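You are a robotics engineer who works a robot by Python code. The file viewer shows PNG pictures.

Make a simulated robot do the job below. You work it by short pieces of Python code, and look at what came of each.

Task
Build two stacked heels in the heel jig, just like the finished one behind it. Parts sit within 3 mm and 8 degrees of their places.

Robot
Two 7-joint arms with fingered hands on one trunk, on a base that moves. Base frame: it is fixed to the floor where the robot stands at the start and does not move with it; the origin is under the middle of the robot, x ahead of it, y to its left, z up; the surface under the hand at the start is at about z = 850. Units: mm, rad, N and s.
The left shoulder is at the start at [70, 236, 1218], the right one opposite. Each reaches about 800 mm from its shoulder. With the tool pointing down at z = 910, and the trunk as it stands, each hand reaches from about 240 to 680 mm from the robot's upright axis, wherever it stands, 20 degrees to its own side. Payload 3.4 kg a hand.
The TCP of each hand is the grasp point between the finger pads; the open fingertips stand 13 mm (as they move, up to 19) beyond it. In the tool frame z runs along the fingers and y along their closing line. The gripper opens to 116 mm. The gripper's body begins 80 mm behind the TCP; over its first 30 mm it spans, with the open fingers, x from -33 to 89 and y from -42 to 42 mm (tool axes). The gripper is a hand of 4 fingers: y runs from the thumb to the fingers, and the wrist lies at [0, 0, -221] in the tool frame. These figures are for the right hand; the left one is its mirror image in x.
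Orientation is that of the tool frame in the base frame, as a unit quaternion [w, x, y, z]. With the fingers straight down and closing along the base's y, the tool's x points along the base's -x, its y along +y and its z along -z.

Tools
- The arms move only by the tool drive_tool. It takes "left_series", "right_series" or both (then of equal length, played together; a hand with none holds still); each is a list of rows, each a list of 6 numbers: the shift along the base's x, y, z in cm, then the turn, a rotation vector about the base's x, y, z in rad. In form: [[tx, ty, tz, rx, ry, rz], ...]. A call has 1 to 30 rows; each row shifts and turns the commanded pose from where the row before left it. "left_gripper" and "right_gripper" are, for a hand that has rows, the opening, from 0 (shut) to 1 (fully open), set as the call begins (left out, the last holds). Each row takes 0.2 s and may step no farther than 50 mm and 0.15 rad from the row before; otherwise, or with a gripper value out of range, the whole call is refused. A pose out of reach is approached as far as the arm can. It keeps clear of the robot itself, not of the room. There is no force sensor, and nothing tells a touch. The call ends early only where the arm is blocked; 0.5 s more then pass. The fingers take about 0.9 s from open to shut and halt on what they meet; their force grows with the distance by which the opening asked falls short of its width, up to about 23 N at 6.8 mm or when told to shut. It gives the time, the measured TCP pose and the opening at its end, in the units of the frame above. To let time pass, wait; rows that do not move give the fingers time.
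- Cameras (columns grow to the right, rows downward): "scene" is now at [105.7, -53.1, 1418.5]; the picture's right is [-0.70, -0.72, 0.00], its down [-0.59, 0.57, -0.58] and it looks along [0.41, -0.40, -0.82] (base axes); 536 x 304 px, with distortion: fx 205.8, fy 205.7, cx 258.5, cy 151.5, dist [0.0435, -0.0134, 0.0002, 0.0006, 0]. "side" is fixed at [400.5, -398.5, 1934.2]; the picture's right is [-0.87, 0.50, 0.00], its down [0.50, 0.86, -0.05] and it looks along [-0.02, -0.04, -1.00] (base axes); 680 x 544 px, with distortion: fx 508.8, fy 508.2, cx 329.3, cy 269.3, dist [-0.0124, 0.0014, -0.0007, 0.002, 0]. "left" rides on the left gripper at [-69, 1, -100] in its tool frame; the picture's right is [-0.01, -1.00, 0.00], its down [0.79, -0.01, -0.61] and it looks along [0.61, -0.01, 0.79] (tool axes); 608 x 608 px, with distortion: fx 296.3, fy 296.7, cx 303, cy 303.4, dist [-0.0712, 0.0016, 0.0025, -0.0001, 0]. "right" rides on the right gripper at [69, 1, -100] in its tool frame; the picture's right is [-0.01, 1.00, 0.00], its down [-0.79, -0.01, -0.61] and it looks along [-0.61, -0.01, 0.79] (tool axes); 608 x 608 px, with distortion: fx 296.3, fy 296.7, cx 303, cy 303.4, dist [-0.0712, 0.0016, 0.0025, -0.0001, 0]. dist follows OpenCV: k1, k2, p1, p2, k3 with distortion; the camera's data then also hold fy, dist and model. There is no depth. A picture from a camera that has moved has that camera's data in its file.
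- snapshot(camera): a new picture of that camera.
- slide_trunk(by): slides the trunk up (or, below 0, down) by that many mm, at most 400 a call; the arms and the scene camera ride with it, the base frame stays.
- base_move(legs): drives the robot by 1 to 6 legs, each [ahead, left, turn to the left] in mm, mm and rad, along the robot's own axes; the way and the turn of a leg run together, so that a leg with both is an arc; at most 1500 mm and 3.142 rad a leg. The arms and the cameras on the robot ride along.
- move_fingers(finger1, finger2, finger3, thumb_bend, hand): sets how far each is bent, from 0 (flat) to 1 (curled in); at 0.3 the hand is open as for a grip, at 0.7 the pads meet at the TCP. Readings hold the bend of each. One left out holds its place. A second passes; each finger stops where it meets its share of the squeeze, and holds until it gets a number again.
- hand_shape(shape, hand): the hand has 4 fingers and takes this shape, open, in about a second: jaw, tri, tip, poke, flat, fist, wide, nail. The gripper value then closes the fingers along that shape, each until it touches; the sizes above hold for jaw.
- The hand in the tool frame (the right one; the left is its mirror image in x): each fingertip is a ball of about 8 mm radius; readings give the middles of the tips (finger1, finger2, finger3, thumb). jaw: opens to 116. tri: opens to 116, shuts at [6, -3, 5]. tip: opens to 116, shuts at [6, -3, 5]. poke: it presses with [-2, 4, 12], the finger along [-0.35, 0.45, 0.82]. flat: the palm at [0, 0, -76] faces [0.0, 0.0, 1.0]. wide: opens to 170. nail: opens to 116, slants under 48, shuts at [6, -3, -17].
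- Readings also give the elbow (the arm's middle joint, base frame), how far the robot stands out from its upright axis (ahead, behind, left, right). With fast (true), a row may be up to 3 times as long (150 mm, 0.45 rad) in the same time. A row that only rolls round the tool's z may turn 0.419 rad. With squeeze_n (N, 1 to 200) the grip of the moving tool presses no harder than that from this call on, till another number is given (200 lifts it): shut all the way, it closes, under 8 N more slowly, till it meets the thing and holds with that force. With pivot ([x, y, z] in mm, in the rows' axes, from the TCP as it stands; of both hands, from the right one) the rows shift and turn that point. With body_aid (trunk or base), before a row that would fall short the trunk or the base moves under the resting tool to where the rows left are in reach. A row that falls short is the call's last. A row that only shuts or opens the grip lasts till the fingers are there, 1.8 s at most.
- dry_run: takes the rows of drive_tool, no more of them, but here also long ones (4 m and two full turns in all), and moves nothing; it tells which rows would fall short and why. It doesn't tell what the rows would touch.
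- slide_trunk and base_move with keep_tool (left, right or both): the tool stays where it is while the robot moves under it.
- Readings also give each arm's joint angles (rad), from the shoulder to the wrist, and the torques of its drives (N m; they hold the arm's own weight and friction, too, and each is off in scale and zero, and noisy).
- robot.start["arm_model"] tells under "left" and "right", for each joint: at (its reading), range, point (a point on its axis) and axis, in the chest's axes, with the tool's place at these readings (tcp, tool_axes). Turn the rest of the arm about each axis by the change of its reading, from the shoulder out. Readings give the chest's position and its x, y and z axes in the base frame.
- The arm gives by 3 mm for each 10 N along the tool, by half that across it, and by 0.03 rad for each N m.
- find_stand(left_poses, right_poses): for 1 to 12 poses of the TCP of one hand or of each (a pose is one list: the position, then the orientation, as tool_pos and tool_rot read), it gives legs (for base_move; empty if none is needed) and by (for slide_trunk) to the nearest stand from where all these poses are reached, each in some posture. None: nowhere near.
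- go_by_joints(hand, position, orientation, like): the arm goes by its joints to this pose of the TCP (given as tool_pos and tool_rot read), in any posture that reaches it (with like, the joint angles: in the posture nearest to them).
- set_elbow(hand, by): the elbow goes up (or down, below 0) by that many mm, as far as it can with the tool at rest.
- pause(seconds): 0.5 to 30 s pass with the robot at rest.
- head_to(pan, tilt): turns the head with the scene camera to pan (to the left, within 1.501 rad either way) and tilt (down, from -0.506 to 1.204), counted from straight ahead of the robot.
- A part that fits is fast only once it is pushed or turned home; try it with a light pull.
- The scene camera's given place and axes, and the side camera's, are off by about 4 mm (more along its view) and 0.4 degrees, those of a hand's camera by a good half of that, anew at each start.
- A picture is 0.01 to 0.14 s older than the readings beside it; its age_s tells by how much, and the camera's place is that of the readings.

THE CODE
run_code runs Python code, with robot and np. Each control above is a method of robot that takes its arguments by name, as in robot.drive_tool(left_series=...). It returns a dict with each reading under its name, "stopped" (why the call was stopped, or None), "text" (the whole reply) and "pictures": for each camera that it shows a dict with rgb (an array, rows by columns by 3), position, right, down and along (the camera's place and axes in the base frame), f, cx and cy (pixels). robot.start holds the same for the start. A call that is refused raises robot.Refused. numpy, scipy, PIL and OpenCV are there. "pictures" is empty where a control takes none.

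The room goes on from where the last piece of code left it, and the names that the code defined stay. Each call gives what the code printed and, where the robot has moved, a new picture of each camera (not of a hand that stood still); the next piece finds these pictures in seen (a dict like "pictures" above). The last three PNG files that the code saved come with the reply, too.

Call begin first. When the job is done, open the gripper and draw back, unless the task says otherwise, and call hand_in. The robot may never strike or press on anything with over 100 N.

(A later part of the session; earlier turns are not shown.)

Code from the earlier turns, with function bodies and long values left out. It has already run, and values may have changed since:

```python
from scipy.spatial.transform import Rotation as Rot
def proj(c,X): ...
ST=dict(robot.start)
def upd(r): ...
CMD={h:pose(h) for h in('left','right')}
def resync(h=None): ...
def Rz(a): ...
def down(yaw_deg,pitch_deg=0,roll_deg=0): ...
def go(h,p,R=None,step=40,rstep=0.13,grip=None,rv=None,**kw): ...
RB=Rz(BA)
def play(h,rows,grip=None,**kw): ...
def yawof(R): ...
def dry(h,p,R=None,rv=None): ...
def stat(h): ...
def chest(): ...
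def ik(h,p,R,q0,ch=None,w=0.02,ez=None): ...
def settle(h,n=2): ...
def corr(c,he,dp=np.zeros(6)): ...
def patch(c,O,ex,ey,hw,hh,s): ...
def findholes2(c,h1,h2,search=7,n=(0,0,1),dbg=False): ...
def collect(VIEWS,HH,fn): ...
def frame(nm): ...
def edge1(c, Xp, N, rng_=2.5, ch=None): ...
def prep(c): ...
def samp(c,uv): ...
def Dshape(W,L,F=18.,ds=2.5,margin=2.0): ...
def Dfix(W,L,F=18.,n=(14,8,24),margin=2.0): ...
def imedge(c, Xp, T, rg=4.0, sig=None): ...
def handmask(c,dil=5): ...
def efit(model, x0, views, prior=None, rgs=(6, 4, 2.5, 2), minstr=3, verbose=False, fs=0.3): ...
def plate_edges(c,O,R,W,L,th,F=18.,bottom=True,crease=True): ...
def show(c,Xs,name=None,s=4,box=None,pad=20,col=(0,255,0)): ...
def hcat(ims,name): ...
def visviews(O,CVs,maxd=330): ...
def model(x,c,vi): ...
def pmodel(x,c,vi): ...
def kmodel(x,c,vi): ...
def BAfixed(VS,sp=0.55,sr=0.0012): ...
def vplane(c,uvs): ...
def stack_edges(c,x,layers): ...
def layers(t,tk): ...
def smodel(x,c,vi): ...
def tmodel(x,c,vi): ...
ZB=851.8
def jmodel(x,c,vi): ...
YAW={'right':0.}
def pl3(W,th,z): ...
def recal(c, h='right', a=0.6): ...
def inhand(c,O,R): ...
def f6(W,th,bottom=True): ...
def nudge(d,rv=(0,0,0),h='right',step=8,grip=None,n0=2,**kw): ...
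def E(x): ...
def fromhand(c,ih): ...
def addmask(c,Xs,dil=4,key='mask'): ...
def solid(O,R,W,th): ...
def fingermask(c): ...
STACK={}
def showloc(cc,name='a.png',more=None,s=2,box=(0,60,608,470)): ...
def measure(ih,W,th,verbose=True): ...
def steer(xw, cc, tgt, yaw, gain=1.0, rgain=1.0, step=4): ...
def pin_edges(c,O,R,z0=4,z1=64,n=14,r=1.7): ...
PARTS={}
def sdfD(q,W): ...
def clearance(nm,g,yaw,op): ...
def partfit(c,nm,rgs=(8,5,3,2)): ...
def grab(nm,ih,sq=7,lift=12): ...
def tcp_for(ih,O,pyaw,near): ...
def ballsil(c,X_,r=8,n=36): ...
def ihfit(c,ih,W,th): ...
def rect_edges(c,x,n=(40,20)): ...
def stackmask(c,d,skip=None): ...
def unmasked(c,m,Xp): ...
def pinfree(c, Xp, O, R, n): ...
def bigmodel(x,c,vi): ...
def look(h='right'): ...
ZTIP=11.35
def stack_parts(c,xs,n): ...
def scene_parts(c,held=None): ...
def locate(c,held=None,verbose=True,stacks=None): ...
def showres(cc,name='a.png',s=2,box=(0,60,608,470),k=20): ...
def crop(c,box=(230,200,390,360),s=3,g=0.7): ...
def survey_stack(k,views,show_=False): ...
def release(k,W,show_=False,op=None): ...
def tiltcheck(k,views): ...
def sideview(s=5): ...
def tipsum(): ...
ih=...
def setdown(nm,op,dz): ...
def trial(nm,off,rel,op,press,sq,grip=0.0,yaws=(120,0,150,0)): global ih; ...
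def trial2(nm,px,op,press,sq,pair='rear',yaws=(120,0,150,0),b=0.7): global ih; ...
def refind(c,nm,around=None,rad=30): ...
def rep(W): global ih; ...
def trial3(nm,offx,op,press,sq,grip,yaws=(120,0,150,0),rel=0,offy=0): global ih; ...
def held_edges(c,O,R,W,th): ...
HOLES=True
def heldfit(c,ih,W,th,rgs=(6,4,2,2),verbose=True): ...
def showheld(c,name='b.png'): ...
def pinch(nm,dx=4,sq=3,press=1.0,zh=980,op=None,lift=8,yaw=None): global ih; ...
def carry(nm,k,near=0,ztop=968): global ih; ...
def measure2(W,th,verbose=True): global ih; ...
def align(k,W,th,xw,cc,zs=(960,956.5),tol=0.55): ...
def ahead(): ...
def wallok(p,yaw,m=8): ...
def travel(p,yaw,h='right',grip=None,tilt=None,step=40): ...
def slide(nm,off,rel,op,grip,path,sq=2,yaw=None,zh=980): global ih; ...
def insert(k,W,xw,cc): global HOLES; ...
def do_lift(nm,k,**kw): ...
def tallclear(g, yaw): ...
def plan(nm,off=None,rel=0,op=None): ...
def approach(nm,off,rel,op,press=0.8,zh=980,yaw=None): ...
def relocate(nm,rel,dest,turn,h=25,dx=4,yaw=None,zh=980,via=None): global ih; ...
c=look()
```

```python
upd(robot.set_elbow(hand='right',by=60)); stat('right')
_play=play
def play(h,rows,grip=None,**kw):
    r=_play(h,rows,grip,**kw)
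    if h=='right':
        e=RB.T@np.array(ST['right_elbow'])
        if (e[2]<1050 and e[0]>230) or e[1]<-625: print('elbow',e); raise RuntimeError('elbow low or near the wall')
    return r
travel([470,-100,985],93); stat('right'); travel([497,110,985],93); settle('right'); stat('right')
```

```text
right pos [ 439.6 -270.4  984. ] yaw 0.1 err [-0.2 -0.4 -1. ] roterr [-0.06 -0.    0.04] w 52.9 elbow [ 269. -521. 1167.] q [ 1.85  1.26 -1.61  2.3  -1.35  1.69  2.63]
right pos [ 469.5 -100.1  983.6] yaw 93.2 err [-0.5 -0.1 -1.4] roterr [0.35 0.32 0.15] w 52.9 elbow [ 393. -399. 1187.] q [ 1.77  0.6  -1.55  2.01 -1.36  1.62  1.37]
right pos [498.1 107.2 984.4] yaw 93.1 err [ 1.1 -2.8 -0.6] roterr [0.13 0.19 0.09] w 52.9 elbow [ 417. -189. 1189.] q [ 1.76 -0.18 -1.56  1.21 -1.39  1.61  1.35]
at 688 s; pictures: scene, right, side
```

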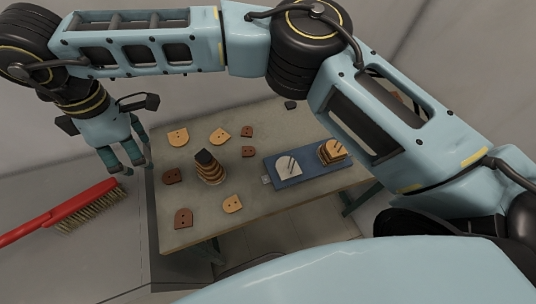

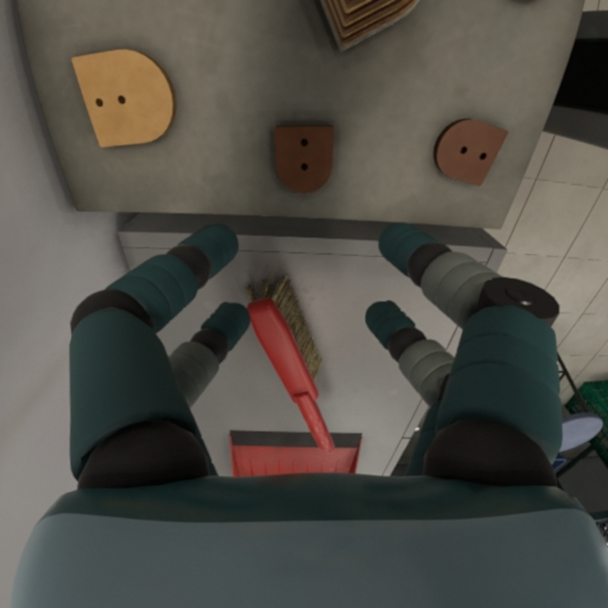

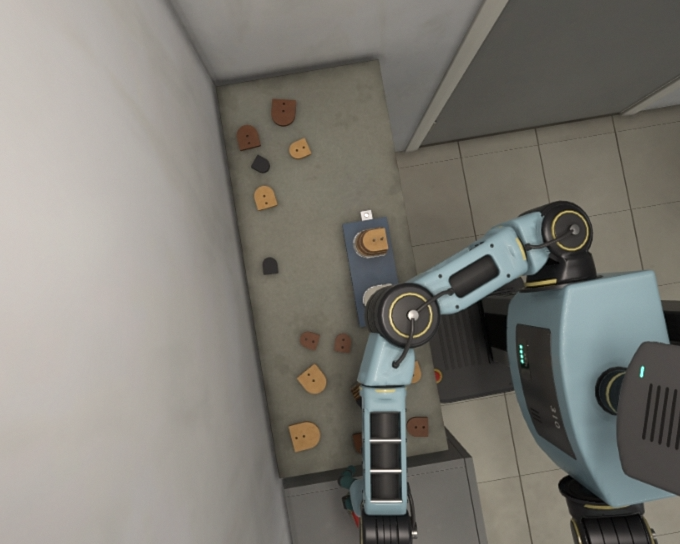

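```python
STACK['R']=(np.array([402.95,-324.5,876.06,np.radians(-0.7)]),5)
x=do_lift('B6a','R')
```

```text
B6a yaw 93 clear {'B6a': 4.2}
 hover [0.42 0.24] -0.5 n 40 inl 0.97
 ih [-30.01   0.62 -19.15] [ 0.15  0.09 -0.09] tcp z 878.9 n 40 inl 1.00
 ih [-30.23   0.42  -7.11] [ 0.06  0.03 -0.1 ] tcp z 866.6 n 40 inl 1.00
 ih [-29.79   0.3   -3.75] [0.3  0.19 0.01] tcp z 863.3 n 40 inl 1.00
in hand [-29.81   0.39  -3.87] [-0.61  0.67 -0.5 ] world [498.72  80.73 859.2 ] [91.99  0.59 -0.46] n 84 med 0.10 inl 1.00
w 33.7 front 36.3 rear 25.2 z [5.3 4.4 3.4 5. ]
in hand [-29.74   0.34  -5.04] [-0.54 -1.35 -0.88] world [498.51  80.35 865.34] [92.08 -1.48 -0.83] n 67 med 0.08 inl 1.00
w 33.4 front 36.3 rear 25.2 z [5.3 4.4 3.4 5. ]
t 703.5 ih [-29.9   0.2  -6. ] [-1.1 -3.6  0.1] 1.00 | world [ 402.77 -324.92  965.64] [-1.3 -2.4  0.9] | loc 119 0.97 [0.2 1.2 0.6]
t 704.3 ih [-29.9   0.2  -6. ] [-1.1 -3.8  0.2] 0.99 | world [ 402.49 -323.28  962.07] [-0.9 -0.5  0.2] | loc 116 0.96 [-0.5  0.6  0.5]
t 705.2 ih [-29.8   0.2  -6. ] [-1.2 -3.8  0.1] 0.99 | world [ 402.88 -324.5   955.96] [-1.   0.2  0.2] | loc 136 0.95 [0.3 0.7 0.7]
target [ 402.95 -324.5 ] err [-0.07 -0.  ]
t 706.1 ih [-29.8   0.2  -6. ] [-1.1 -3.6 -0.2] 0.97 | world [ 402.94 -323.76  953.  ] [-0.9  0.3 -0.1] | loc 161 0.93 [-0.3  0.1  0. ]
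t 707.0 ih [-29.8   0.2  -6. ] [-1.1 -3.6 -0.1] 0.94 | world [ 403.54 -324.05  950.15] [-0.9  0.3  0. ] | loc 179 0.94 [-0.3  0.2  0.3]
t 708.1 ih [-29.9   0.2  -6. ] [-1.1 -3.9  0.1] 0.99 | world [ 403.04 -324.53  946.02] [-0.9  0.1  0.2] | loc 158 0.93 [ 0.1 -0.   0. ]
  slide [ 402.98 -324.51  937.38] in-hand change [-0.4  0.   0.1] [-0.1 -1.3 -0.6] 0.97
  slide [ 402.93 -323.96  926.75] in-hand change [-4.7 -1.3  4.6] [-1.  -5.1 10.3] 0.91
Traceback (most recent call last):
  File "code70", line 3, in <module>
    x=do_lift('B6a','R')
  File "code63", line 25, in do_lift
    xw,cc=insert(k,W,xw,cc); return release(k,W)
          ~~~~~~^^^^^^^^^^^
  File "code63", line 18, in insert
    if abs(xw[2]-z)>2.5 or np.linalg.norm(i2[0]-ihf[0])>3.5: hcat(ims,'a.png'); raise RuntimeError('odd slide')
                                                                                ^^^^^^^^^^^^^^^^^^^^^^^^^^^^^^^
RuntimeError: odd slide
at 711 s; pictures: scene, right, side, a.png
```

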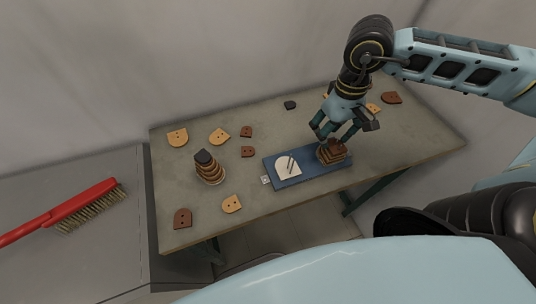

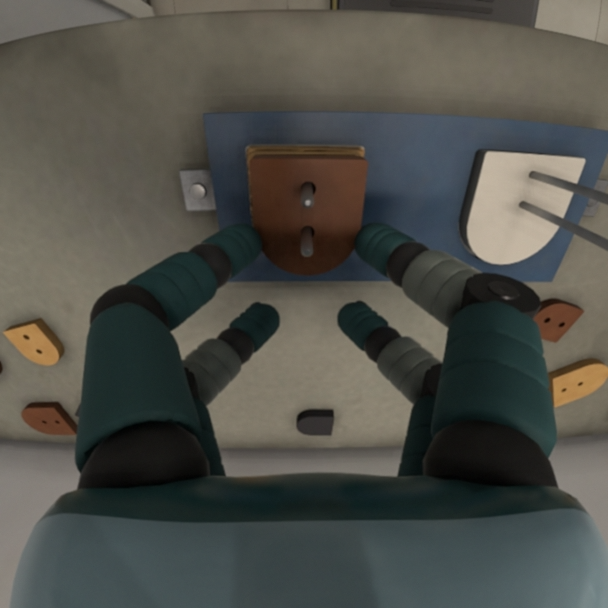

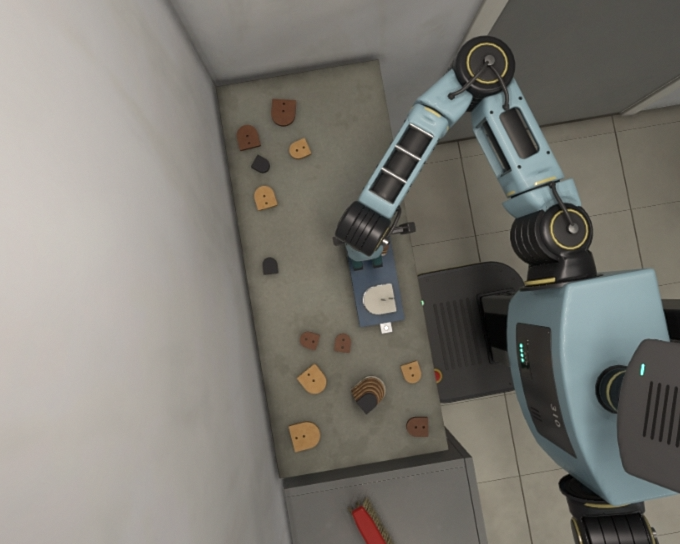

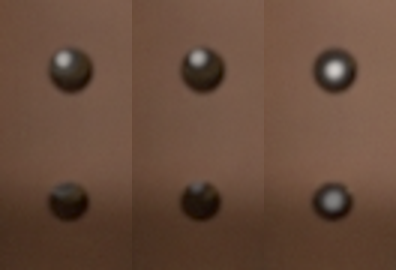

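```python
nudge([0,-0.3,-2.4]); x=release('R',40,True)
```

```text
stack R 6 base [ 403.04 -324.54] -2.63 moved [ 0.09 -0.04] | top layer [-0.6  -0.52] dz 0.08 yaw 0.88 inl 0.86
at 719 s; pictures: scene, right, side, b.png
```

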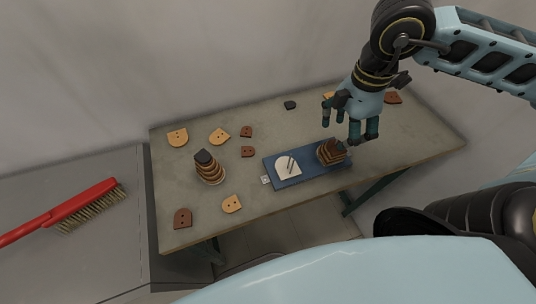

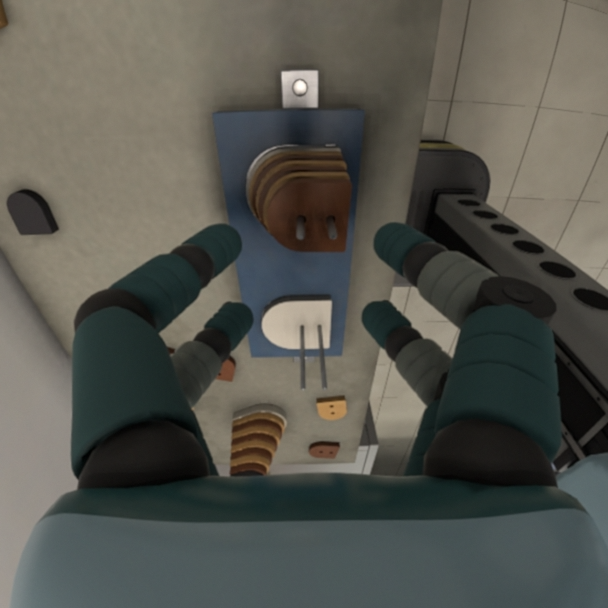

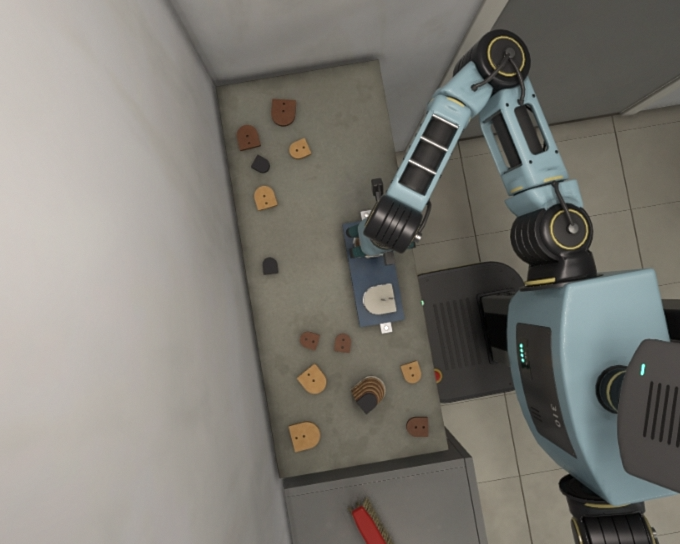

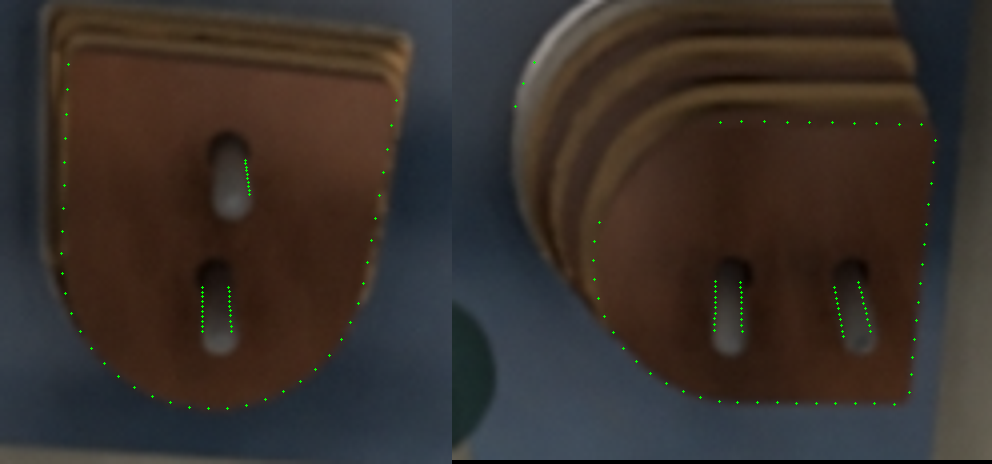

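```python
STACK['R']=(np.array([403.0,-324.5,876.06,np.radians(-0.8)]),6)
_release=release
def release(k,W,show_=False,op=None):
    old=STACK[k][0].copy(); x=_release(k,W,show_,op); new,n=STACK[k]
    a=0.8 if n<4 else 0.5
    if np.hypot(*(new[:2]-old[:2]))>0.8: a=1.0
    new[:2]=old[:2]+a*(new[:2]-old[:2]); new[3]=old[3]+(0.6 if n<4 else 0.15)*(new[3]-old[3]); print('stack now',new[:2],np.degrees(new[3]).round(2)); return x
def insert(k,W,xw,cc):
    global HOLES
    xs,n=STACK[k]; ims=[]; p0=ih[1][1]; seat=xs[2]+8*(n+1)
    def cr(cc,xw):
        uv=proj(cc,xw[:3]).astype(int); return crop(cc,(uv[0]-22,uv[1]-45,uv[0]+22,uv[1]+45),3)
    for d in(3.5,3,4):
        e=xs[:2]-xw[:2]; z0=xw[2]; nudge([0.35*e[0],0.35*e[1],-d],step=2); xw,cc=measure2(W,8); ims.append(cr(cc,xw))
        if z0-xw[2]<0.35*d or abs(ih[1][1]-p0)>4: hcat(ims,'a.png'); raise RuntimeError('blocked at the pin tips?')
    ihf=(ih[0].copy(),ih[1].copy())
    zs=list(np.linspace(xw[2],seat+3,int(np.ceil(max(xw[2]-seat-3,0)/18))+1)[1:])+[seat+0.3]
    for z in zs:
        if z>xw[2]: continue
        e=xs[:2]-xw[:2]; nudge(np.r_[0.6*e,z-xw[2]],step=4)
        c=look(); x0=fromhand(c,ihf); cc=locate(c,(x0[:3],E(x0),W,8),verbose=False); xw=fromhand(cc,ihf)
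        Xp,T,ok=held_edges(c,x0[:3],E(x0),W,8); ok[-28:]=False; pp_,nn,mm=imedge(c,Xp,T,3); r=abs(((pp_-proj(c,Xp))*nn).sum(1))[ok&(mm>2)]
        print('  slide',xw[:3],'outline off by %.1f px'%np.median(r),'w',ST['right_gripper_width'])
        if abs(xw[2]-z)>2.5: hcat(ims,'a.png'); raise RuntimeError('odd slide')
    ims.append(cr(cc,xw)); hcat(ims,'a.png')
    return xw,cc
def pinchz(W,dx=4): return ih[0][2]-(-13+W/2+dx)*np.sin(np.radians(ih[1][1]))
def testgrip(W,th=8,n=2):
    global ih
    print('pinch level %.2f'%pinchz(W))
    for i in range(n):
        play('right',[[0,0,0.5,0,0,0.06],[0,0,0.5,0,0,0.06],[0,0,-0.5,0,0,-0.06],[0,0,-0.5,0,0,-0.06]]*3+[[0]*6]*2); c=look(); ih,x6=heldfit(c,ih,W,th); print('pinch level %.2f'%pinchz(W))
        if c['hf'][0]['inl']<0.65 or abs(ih[1][2])>3: raise RuntimeError('slipped')
c,x6=pinch('T7b',press=1.5,sq=2.5,lift=6); testgrip(37)
```

```text
T7b yaw 14 clear {'T7b': 4.3}
 hover [-0.24 -0.28] -0.3 n 40 inl 1.00
 ih [-29.31  -0.69 -20.15] [ 0.4   0.03 -0.38] tcp z 879.9 n 40 inl 1.00
 ih [-28.21   0.55  -6.03] [-0.16  0.12  0.23] tcp z 866.0 n 40 inl 1.00
 ih [-28.15   0.16  -3.75] [-0.13  0.16  0.24] tcp z 863.6 n 40 inl 1.00
in hand [-28.55   1.47  -3.87] [0.61 0.51 0.06] world [ 524.12 -549.36  858.99] [14.31  0.49 -0.1 ] n 86 med 0.08 inl 1.00
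w 30.6 front 33.0 rear 21.9 z [3.1 3.8 3.8 3.4]
in hand [-28.59   1.56  -4.8 ] [ 0.79 -2.12 -1.13] world [ 524.58 -550.94  864.91] [14.47 -2.1  -1.28] n 68 med 0.08 inl 1.00
w 30.0 front 32.4 rear 21.9 z [4.9 3.8 3.8 3.4]
pinch level -4.45
in hand [-28.63   1.56  -4.86] [ 0.81 -2.32 -1.37] world [ 524.48 -549.01  866.09] [14.38 -2.25 -1.46] n 68 med 0.08 inl 1.00
pinch level -4.48
in hand [-28.65   1.56  -4.95] [ 0.82 -2.5  -1.33] world [ 523.68 -550.29  864.71] [14.47 -2.45 -1.26] n 68 med 0.07 inl 1.00
pinch level -4.53
at 736 s; pictures: scene, right, side
```

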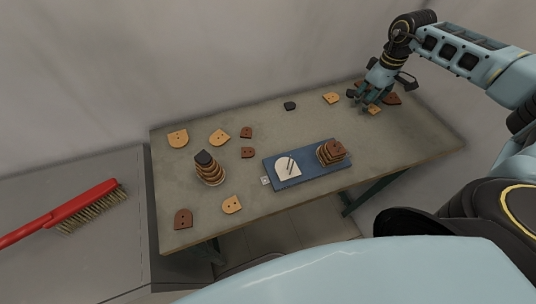

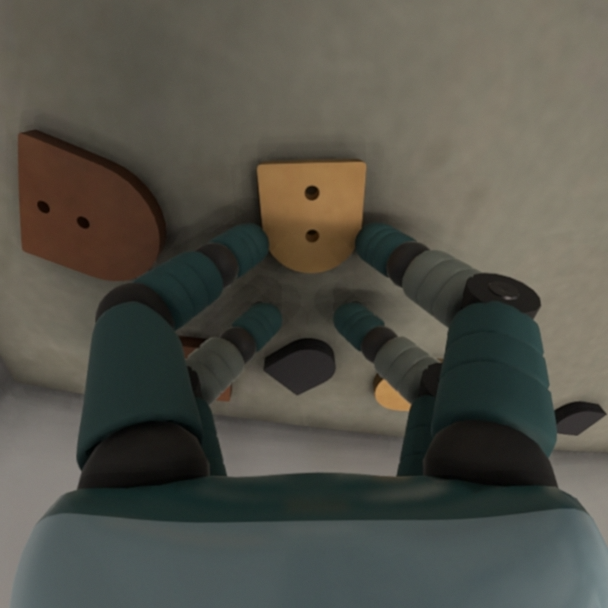

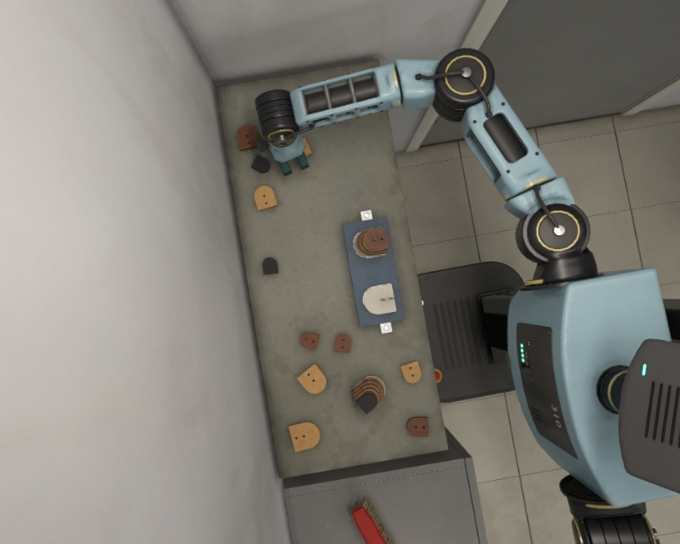

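```python
def place(nm,k):
    W=PARTS[nm]['W']; assert W==58-3*(STACK[k][1]+1)
    xw,cc=carry(nm,k); xw,cc=align(k,W,8,xw,cc)
    if np.hypot(*(xw[:2]-STACK[k][0][:2]))>0.9: raise RuntimeError('not aligned')
    xw,cc=insert(k,W,xw,cc); return release(k,W)
x=place('T7b','R')
```

```text
t 741.1 ih [-28.6   1.6  -5.7] [ 0.9 -3.8 -1.4] 0.99 | world [ 402.37 -323.53  968.52] [-0.9 -1.4 -0.1] | loc 118 0.97 [-0.4 -0.1  0.4]
t 742.2 ih [-28.7   1.6  -5.4] [ 1.1 -3.7 -1.5] 0.96 | world [ 403.05 -324.44  959.14] [-0.7 -0.1  0. ] | loc 121 0.91 [ 0.7 -0.1  0.2]
t 742.9 ih [-28.8   1.6  -5.3] [ 1.1 -3.7 -2. ] 0.96 | world [ 402.63 -325.02  956.47] [-0.7 -0.1 -0.4] | loc 123 0.95 [-0.   0.4 -0. ]
t 743.8 ih [-28.7   1.6  -5.3] [ 1.1 -3.6 -1.8] 0.94 | world [ 403.6  -324.81  956.2 ] [-0.7 -0.  -0.3] | loc 140 0.98 [-0.9  0.7 -0.1]
t 744.5 ih [-28.6   1.6  -5.7] [ 0.9 -4.1 -1.4] 0.97 | world [ 403.56 -324.32  956.05] [-0.9 -0.2  0.7] | loc 138 0.96 [-0.5  1.  -0.2]
t 745.3 ih [-28.6   1.6  -5.9] [ 0.7 -4.6 -1.1] 0.96 | world [ 402.87 -324.52  956.35] [-1.2 -0.4  0.5] | loc 171 0.94 [-1.6  0.6 -0.2]
target [ 403.  -324.5] err [-0.13 -0.02]
t 746.1 ih [-28.6   1.6  -5.8] [ 0.8 -4.6 -1. ] 0.98 | world [ 402.82 -324.44  952.73] [-1.  -0.5  0.7] | loc 140 0.98 [0.  0.7 0.4]
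t 747.0 ih [-28.6   1.6  -5.8] [ 0.8 -4.5 -1.2] 0.99 | world [ 402.9  -324.3   949.86] [-1.  -0.4  0.4] | loc 140 0.97 [ 0.6  0.7 -0.6]
t 748.3 ih [-28.4   1.6  -6.1] [ 0.9 -6.4 -1.3] 0.99 | world [ 402.4  -324.57  945.87] [-1.  -2.2  0.4] | loc 140 0.97 [-0.5  0.9 -0.7]
  slide [ 402.52 -324.79  934.63] outline off by 0.1 px w 29.7
  slide [ 403.25 -324.33  932.81] outline off by 0.3 px w 29.7
stack R 7 base [ 402.57 -324.41] -4.42 moved [-0.43  0.09] | top layer [0.13 0.18] dz 0.02 yaw 3.39 inl 0.89
stack now [ 402.78 -324.45] -1.34
at 759 s; pictures: scene, right, side, a.png
```

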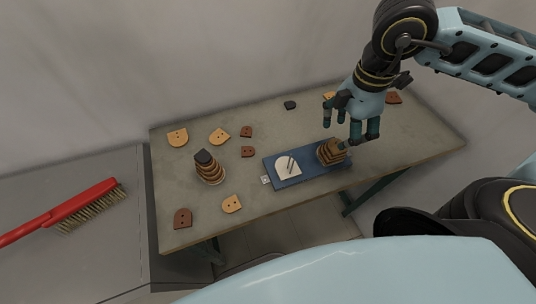

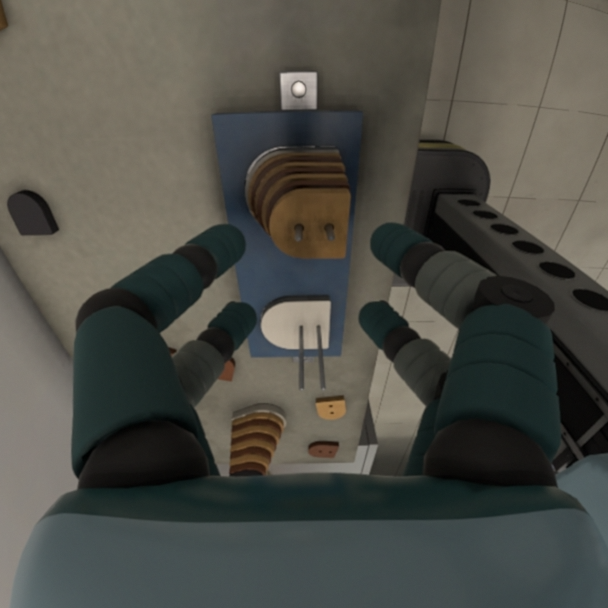

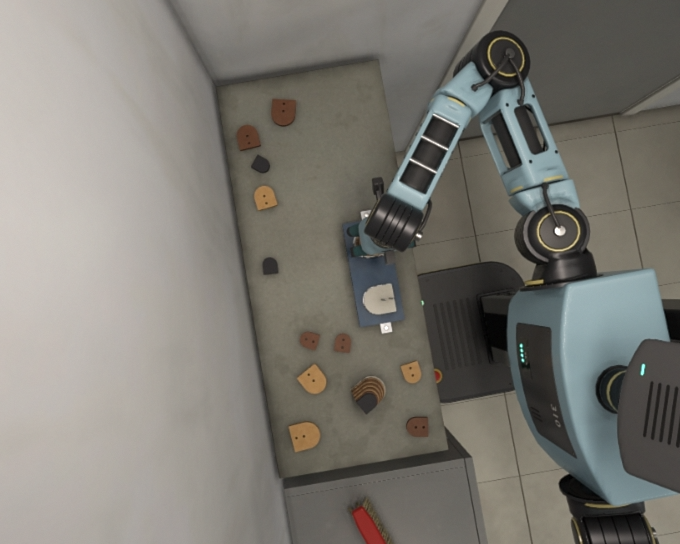

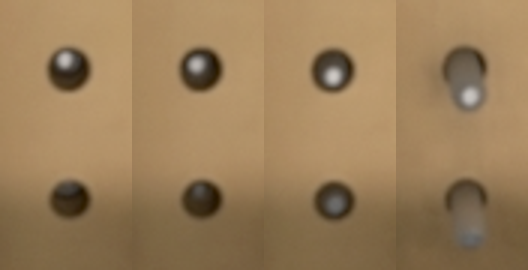

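```python
STACK['R']=(np.array([402.85,-324.47,876.06,np.radians(-0.9)]),7)
plan('B8b'); travel([598,-158,980],-20); stat('right')
print(dry('right',[598,-158,980],down(-28)).split('\n')[0]); 
q,e,pts=ik('right',np.array([598,-158,863.]),down(-28),np.array(ST['right_joint angles']),w=0.01); print(q,e,pts[3])
```

```text
B8b [ 574. -146.] yaw -28 tcp [ 598. -158.] {'B8b': 4.3} wall (np.float64(31.6), np.float64(496.6)) {}
right pos [ 598.5 -158.8  979.9] yaw -20.2 err [ 0.5 -0.8 -0.1] roterr [ 0.11  0.11 -0.2 ] w 47.1 elbow [ 404. -390. 1137.] q [ 1.51  0.56 -1.31  1.54 -1.63  1.79  2.9 ]
every row is in reach
[ 1.25  0.56 -1.33  1.53 -1.85  1.63  3.  ] 0.004532258445957412 [ 395.92 -386.6  1075.13]
at 763 s; pictures: scene, right, side
```

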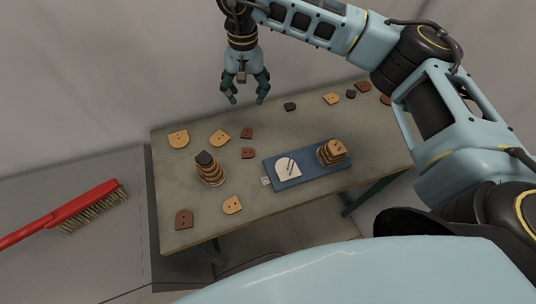

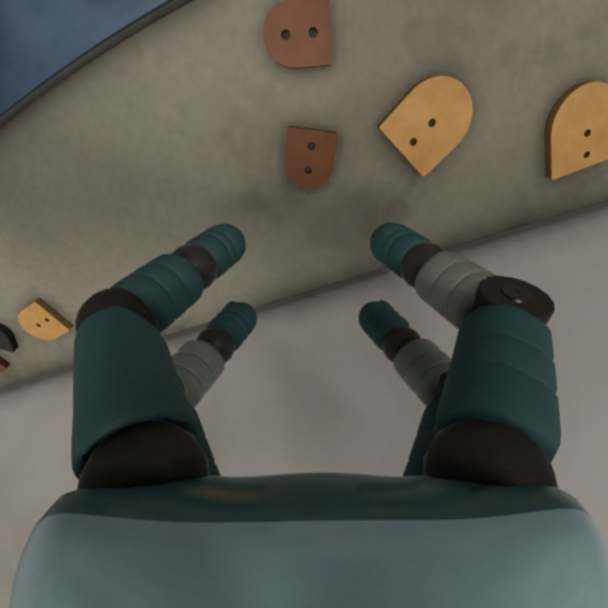

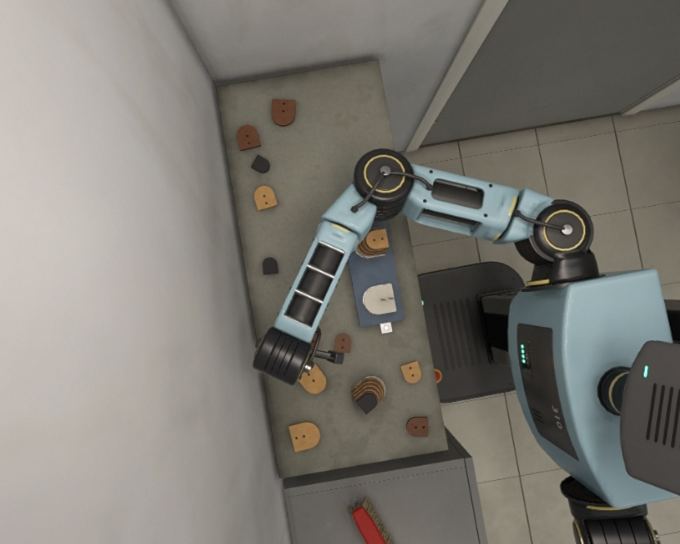

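```python
upd(robot.set_elbow(hand='right',by=80)); stat('right')
c,x6=pinch('B8b',press=1.5,sq=2.5,lift=6); stat('right')
print('pinch level %.2f'%pinchz(34))
for i in range(2):
    play('right',[[0,0,0.5,0,0,0.06],[0,0,0.5,0,0,0.06],[0,0,-0.5,0,0,-0.06],[0,0,-0.5,0,0,-0.06]]*3+[[0]*6]*2); c=look(); ih,x6=heldfit(c,ih,34,8); print('pinch level %.2f'%pinchz(34))
    if c['hf'][0]['inl']<0.65 or abs(ih[1][2])>3: break
```

```text
right pos [ 599.6 -158.4  979.8] yaw -20.1 err [ 1.6 -0.4 -0.2] roterr [ 0.34  0.   -0.1 ] w 47.1 elbow [ 394. -391. 1217.] q [ 1.9   0.56 -1.83  1.54 -1.3   1.49  2.86]
B8b yaw -28 clear {'B8b': 4.3}
 hover [ 0.01 -0.18] 0.3 n 40 inl 1.00
 ih [-25.19  -0.39 -18.82] [0.36 0.14 0.05] tcp z 878.9 n 40 inl 1.00
 ih [-26.69   0.13  -6.66] [-0.05  0.18  0.19] tcp z 866.6 n 40 inl 1.00
 ih [-26.7    1.    -3.92] [-0.1  -0.04 -0.08] tcp z 863.8 n 40 inl 1.00
in hand [-27.45   0.06  -3.91] [-1.66  0.43 -0.39] world [ 572.75 -145.29  859.9 ] [-28.94   0.44  -0.24] n 84 med 0.08 inl 1.00
w 29.1 front 29.5 rear 21.2 z [4.3 3.8 4.2 4.2]
in hand [-27.5   -0.17  -4.74] [-1.68 -2.21 -0.65] world [ 573.24 -146.21  864.59] [-29.08  -2.34  -0.34] n 67 med 0.09 inl 1.00
w 29.0 front 28.9 rear 21.2 z [3.7 3.8 4.2 4.2]
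right pos [ 597.7 -159.2  869.9] yaw -27.4 err [-1.6  0.5  0.5] roterr [-0.04 -0.32 -0.35] w 29.0 elbow [ 405. -381. 1183.] q [ 1.79  0.53 -2.01  1.56 -1.37  1.25  3.01]
pinch level -4.43
in hand [-27.51  -0.19  -4.99] [-1.56 -2.91 -0.5 ] world [ 574.9  -145.58  864.05] [-28.75  -2.75  -0.52] n 66 med 0.08 inl 1.00
pinch level -4.59
in hand [-27.6   -0.21  -5.07] [-1.59 -3.32 -0.84] world [ 574.05 -147.18  865.12] [-28.78  -3.15  -0.81] n 66 med 0.11 inl 1.00
pinch level -4.61
at 779 s; pictures: scene, right, side
```

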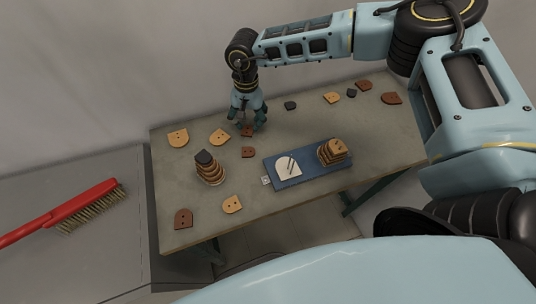

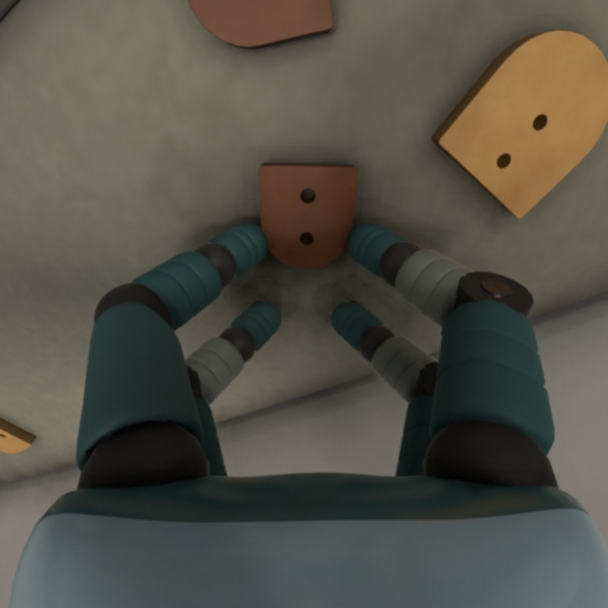

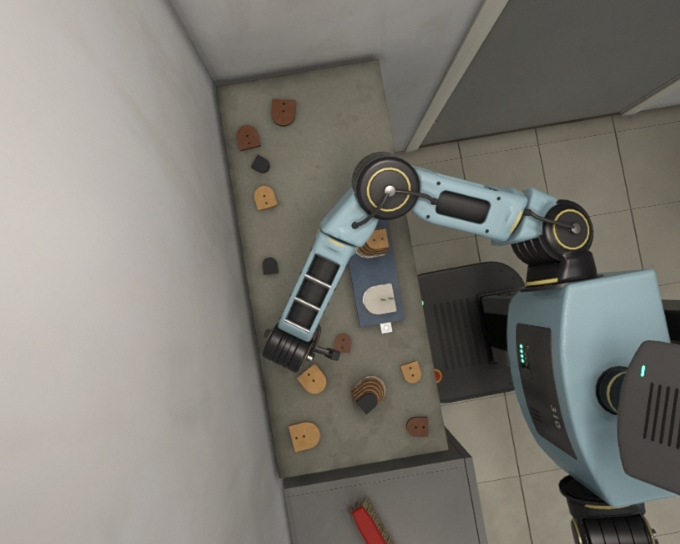

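```python
p=CMD['right'][0].copy(); travel([p[0],p[1],905],-15,step=15)
x=place('B8b','R')
```

```text
t 783.7 ih [-27.5  -0.3  -5.5] [-1.4 -3.5 -0.4] 0.90 | world [ 401.57 -323.2   968.3 ] [-1.1 -0.1  0.5] | loc 115 0.96 [-0.5  0.4 -0.2]
t 784.8 ih [-27.6  -0.3  -5.3] [-1.3 -3.4 -0.5] 0.92 | world [ 403.15 -325.55  959.74] [-0.5 -0.1 -0. ] | loc 119 0.94 [ 0.   0.5 -0.7]
t 785.5 ih [-27.9  -0.4  -4.7] [-1.2 -3.1 -1.6] 0.88 | world [ 402.44 -324.22  957.78] [-0.9  0.3 -1.1] | loc 119 0.97 [-0.4 -0.  -0.5]
target [ 402.85 -324.47] err [-0.41  0.25]
t 786.4 ih [-27.8  -0.4  -4.8] [-1.2 -3.2 -1.3] 0.86 | world [ 403.29 -324.24  954.13] [-0.9  0.2 -0.9] | loc 138 0.98 [-0.5  0.   0. ]
t 787.3 ih [-28.   -0.4  -4.1] [-0.7 -3.  -2. ] 0.82 | world [ 401.87 -324.61  952.24] [-0.5  0.3 -1.5] | loc 139 0.98 [0.1 0.4 0. ]
t 788.4 ih [-27.7  -0.3  -5.3] [-1.3 -3.6 -0.9] 0.83 | world [ 402.91 -324.26  946.28] [-1.  -0.3 -0.5] | loc 140 0.96 [-0.1  0.4  0.7]
  slide [ 402.5  -324.72  943.69] outline off by 0.2 px w 28.7
  slide [ 402.3  -324.74  939.89] outline off by 0.3 px w 28.7
stack R 8 base [ 403.45 -324.18] -4.90 moved [0.6  0.29] | top layer [-1.2  -0.35] dz -0.37 yaw 2.43 inl 0.89
stack now [ 403.15 -324.32] -1.5
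at 798 s; pictures: scene, right, side, a.png
```

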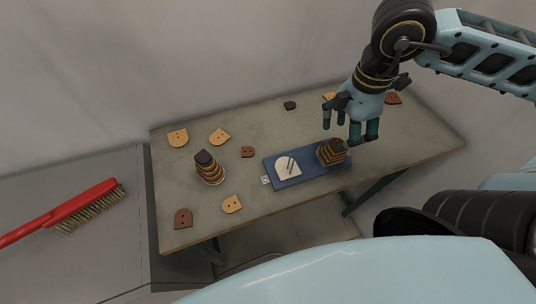

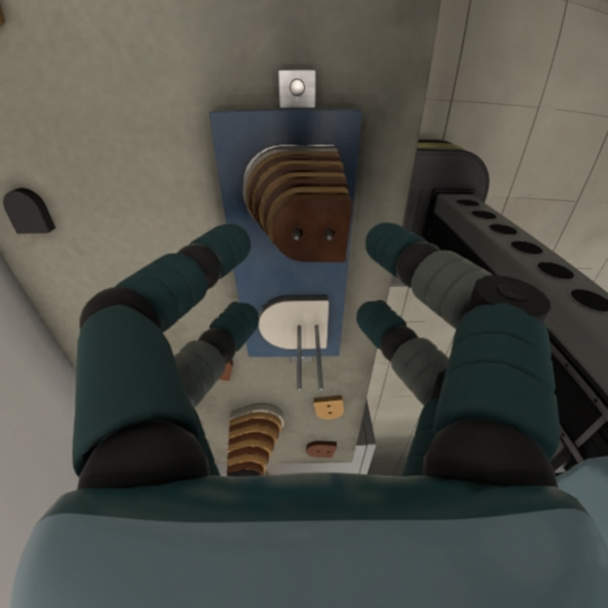

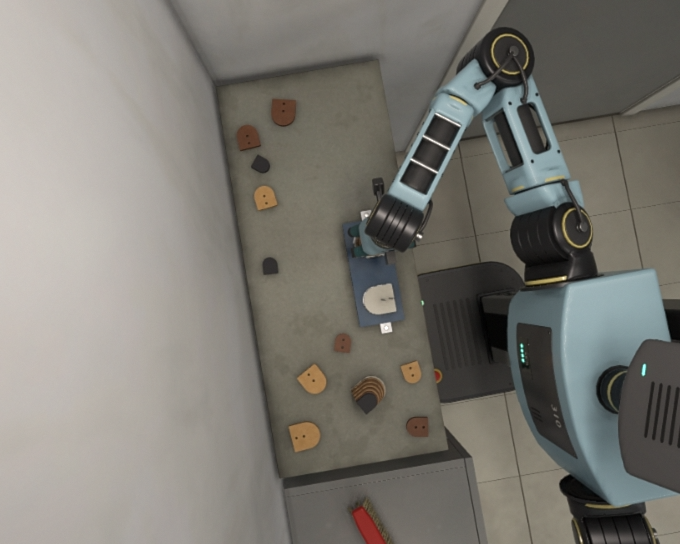

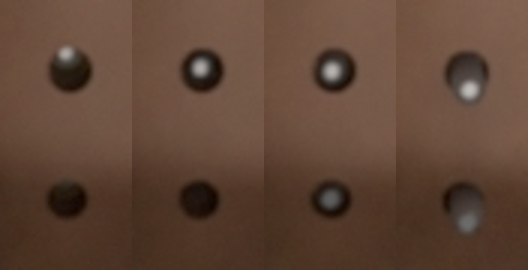

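```python
STACK['R']=(np.array([402.9,-324.45,876.06,np.radians(-1.0)]),8)
plan('T1a',rel=180); print(tallclear((555,46),4))
relocate('T1a',180,(593,52),0,h=12); stat('right'); plan('T1a')
```

```text
T1a [628.  49.] yaw 4 tcp [590.  46.] {'T1a': 4.2} wall (np.float64(43.5), np.float64(704.8)) {'S': (18, 49)}
{'S': (16, 14)}
T1a yaw 4 clear {'T1a': 4.2}
 hover [0.04 0.18] 0.3 n 42 inl 1.00
 ih [ 37.61   0.3  -19.32] [-179.82   -0.02    0.28] tcp z 878.8 n 58 inl 0.98
 ih [38.56  0.43 -7.28] [-179.78   -0.06    0.31] tcp z 866.8 n 59 inl 1.00
 ih [37.26  0.54 -3.78] [179.75   0.11  -0.15] tcp z 863.4 n 59 inl 1.00
in hand [37.91 -0.07 -4.37] [179.08  -0.     0.05] world [628.61  49.57 860.29] [-175.91   -0.09    0.06] n 81 med 0.10 inl 0.98
in hand [38.04 -1.29 -5.05] [179.25  -1.43  -1.82] world [628.29  47.97 865.53] [-175.84   -1.7    -1.57] n 81 med 0.15 inl 1.00
w 45.1 front 43.7 rear 48.1 z [5.3 5.1 5.1 4.4]
in hand [34.54 -4.44  0.12] [-178.14   -0.79    9.11] world [588.58  48.37 869.1 ] [-173.19   -0.88    8.93] n 14 med 0.07 inl 1.00
refind T1a [599.54  41.77] 8.6 n 51 inl 0.41
right pos [555.   49.  902.9] yaw 5.0 err [ 0.  -1.1  0.1] roterr [0.22 0.05 0.22] w 61.9 elbow [ 430. -229. 1182.] q [ 1.75 -0.05 -1.85  1.23 -1.3   1.36  2.72]
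T1a [600.  42.] yaw 9 tcp [637.  47.] {'T1a': 4.2} wall (np.float64(-4.0), np.float64(704.6)) {}
at 817 s; pictures: scene, right, side
```

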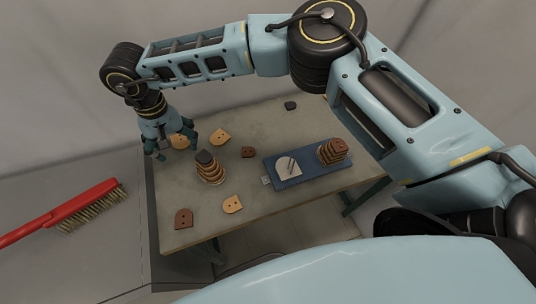

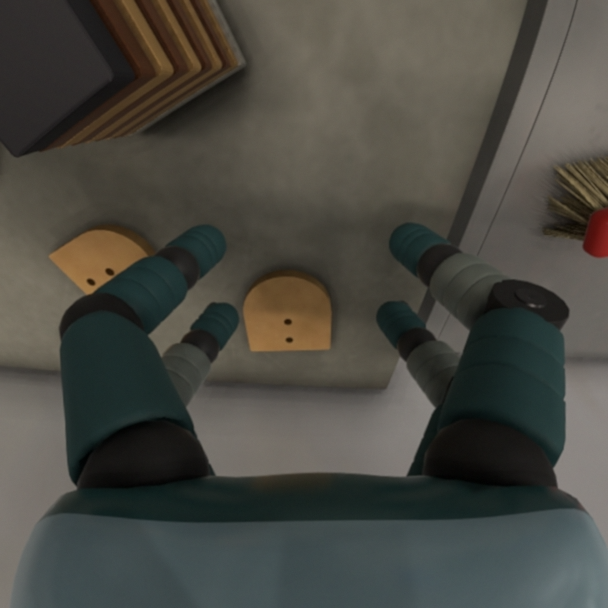

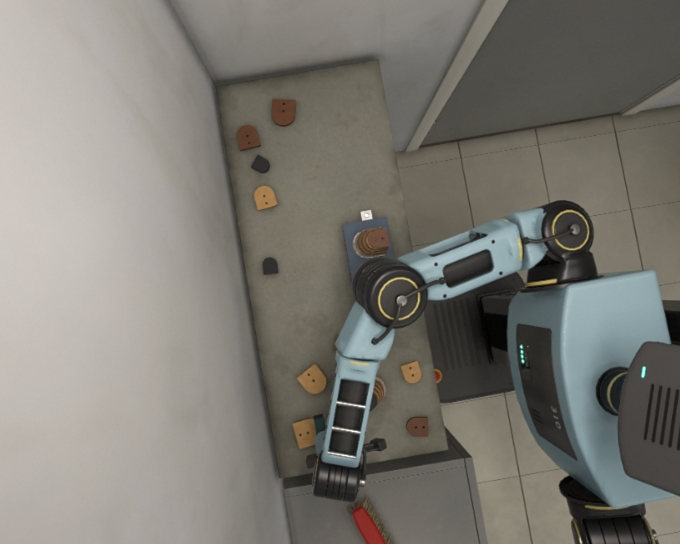

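```python
def _approach(nm,off,rel,op,press=0.8,zh=980,yaw=None):
    pp=PARTS[nm]; x=pp['x'].copy(); zt=ZB+pp['th']
    lean=0 if abs(off[0])<12 and abs(off[1])<12 else (-1.5 if rel==0 else 1.5)
    zg=ZB+ZTIP+19*np.sin(np.radians(abs(lean)))
    def tg(x): return np.r_[x[:2],0]+Rz(x[2])@[off[0],off[1],0]
    if yaw is None: yaw=(np.degrees(x[2])+rel+45)%360-45
    dy=yaw-np.degrees(x[2]); tl=Rot.from_matrix(down(yaw,lean)@down(yaw).T).as_rotvec()
    g=tg(x); print(nm,'yaw %.0f'%yaw,'clear',clearance(nm,g,yaw,op))
    p=CMD['right'][0]
    if p[2]<zh-1: travel([p[0],p[1],zh],YAW['right'],step=25)
    travel([g[0],g[1],zh],yaw,grip=op/116,step=35); settle('right')
    c=look(); xn,info,m=partfit(c,nm); recal(c,a=0.4)
    print(' hover',xn[:2]-x[:2],'%.1f'%np.degrees(xn[2]-x[2]),'n',info['n'],'inl %.2f'%info['inl'])
    if info['inl']<0.7 or info['n']<20 or np.linalg.norm(xn[:2]-x[:2])>4:
        o=m(xn,c,0); show(c,o[1][o[3]],'a.png',s=3,pad=60); raise RuntimeError('part not where expected')
    x=(x+xn)/2; g=tg(x)
    travel([g[0],g[1],zg+16],np.degrees(x[2])+dy,step=20,tilt=tl); settle('right')
    x6=np.r_[x[:2],zt,x[2],0,0]
    for zn in(zg+3,zg-press,None):
        c=look()
        x6,i6=efit(f6(pp['W'],pp['th']),np.r_[x6[:2],zt,x6[3],0,0],[c],prior=lambda x:np.r_[(x[2]-zt)/0.6,x[4:]/0.002]*0.5,rgs=(6,3,2)); ih=inhand(c,x6[:3],E(x6))
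        if zn is None or i6['inl']<0.65: print(' ih',ih[0],ih[1],'tcp z %.1f'%c['tool'][0][2],'n',i6['n'],'inl %.2f'%i6['inl'])
        if i6['inl']<0.65: raise RuntimeError('bad fit')
        if zn is None: break
        p,R=c['tool']; g=tg(np.r_[x6[:2],x6[3]])-Rz(np.radians(yaw))@[0,0.3,0]
        e=g-p; e[2]=zn-zt+x6[2]-p[2]
        ey=(np.degrees(x6[3])+dy-yawof(R)+180)%360-180
        rv=Rot.from_matrix(down(yawof(R),lean)@R.T).as_rotvec()*0.6; rv[2]=np.radians(ey)
        if zn<zg+1: e[:2]*=0.6; rv*=0.5
        nudge(e,rv,step=6)
    pp['x']=np.r_[x6[:2],x6[3]]; pp['bad']=True
    return ih,c
travel([590,46,930],5); settle('right'); c=look(); refind(c,'T1a',around=(620,45),rad=30); plan('T1a'); plan('T1a',rel=180)
```

```text
refind T1a [618.64  44.1 ] -173.6 n 47 inl 1.00
T1a [619.  44.] yaw 186 tcp [581.  40.] {'T1a': 4.2} wall (np.float64(8.9), np.float64(698.0)) {}
T1a [619.  44.] yaw 6 tcp [581.  40.] {'T1a': 4.2} wall (np.float64(51.7), np.float64(698.0)) {'S': (6, 42)}
at 818 s; pictures: scene, right, side
```

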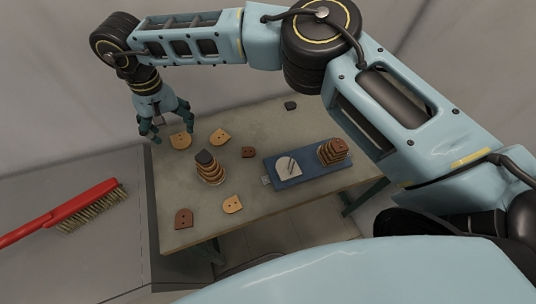

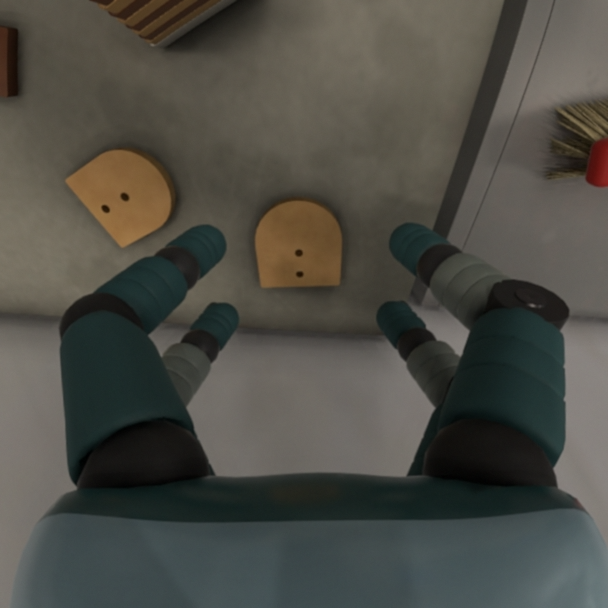

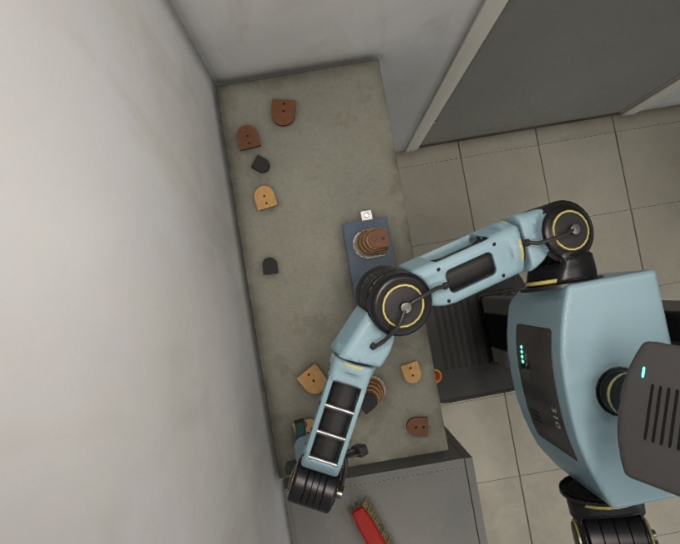

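```python
slide('T1a',(4,0),180,63,44,[(596,56,0)],zh=930); plan('T1a')
travel([560,50,980],YAW['right']); travel([556,50,980],186)
c,x6=pinch('T1a',press=1.5,sq=2.5,lift=6); testgrip(55)
```

```text
T1a yaw 6 clear {'T1a': 4.0}
 hover [ 0.06 -0.45] -0.0 n 39 inl 1.00
 ih [ 3.4   0.92 -3.44] [179.68  -0.06   0.03] tcp z 862.7 n 44 inl 1.00
w 50.7 front 49.8 rear 52.5 z [4.5 4.5 4.6 3.4]
in hand [ 4.01  0.8  -3.71] [179.16  -0.52   0.02] world [618.05  44.01 859.41] [-174.32   -0.5    -0.04] n 72 med 0.12 inl 1.00
in hand [ 4.08  0.45 -3.79] [179.12  -0.61   0.05] world [596.7   54.67 859.11] [-174.41   -0.48    0.04] n 73 med 0.10 inl 1.00
w 50.8 front 49.8 rear 52.3 z [4.5 4.7 4.6 3.4]
refind T1a [596.6  53.9] -174.4 n 39 inl 1.00
T1a [597.  54.] yaw 186 tcp [559.  50.] {'T1a': 4.2} wall (np.float64(31.0), np.float64(708.6)) {'S': (102, 20)}
T1a yaw 186 clear {'T1a': 4.2}
 hover [0.1  0.59] 0.1 n 40 inl 1.00
 ih [-37.99   0.25  -2.77] [ 0.02  1.49 -0.23] tcp z 863.8 n 40 inl 1.00
in hand [-37.98   1.05  -3.18] [ 0.01  1.88 -0.22] world [596.31  54.   859.77] [-174.35    0.47   -0.07] n 70 med 0.08 inl 1.00
w 46.4 front 52.2 rear 36.5 z [5.  3.2 3.7 5.3]
in hand [-38.05   1.16  -4.56] [ 0.06 -0.71 -0.32] world [597.22  52.86 863.93] [-174.35   -2.36   -0.04] n 70 med 0.07 inl 1.00
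w 44.8 front 50.2 rear 35.1 z [5.2 4.4 3.7 4.8]
pinch level -4.33
in hand [-38.05   1.18  -4.77] [ 0.06 -1.12 -0.39] world [596.48  53.75 864.57] [-174.39   -2.8    -0.16] n 70 med 0.09 inl 1.00
pinch level -4.41
in hand [-38.07   1.18  -4.93] [ 0.04 -1.59 -0.38] world [596.85  54.02 863.8 ] [-174.43   -3.42   -0.2 ] n 70 med 0.08 inl 1.00
pinch level -4.42
at 852 s; pictures: scene, right, side
```

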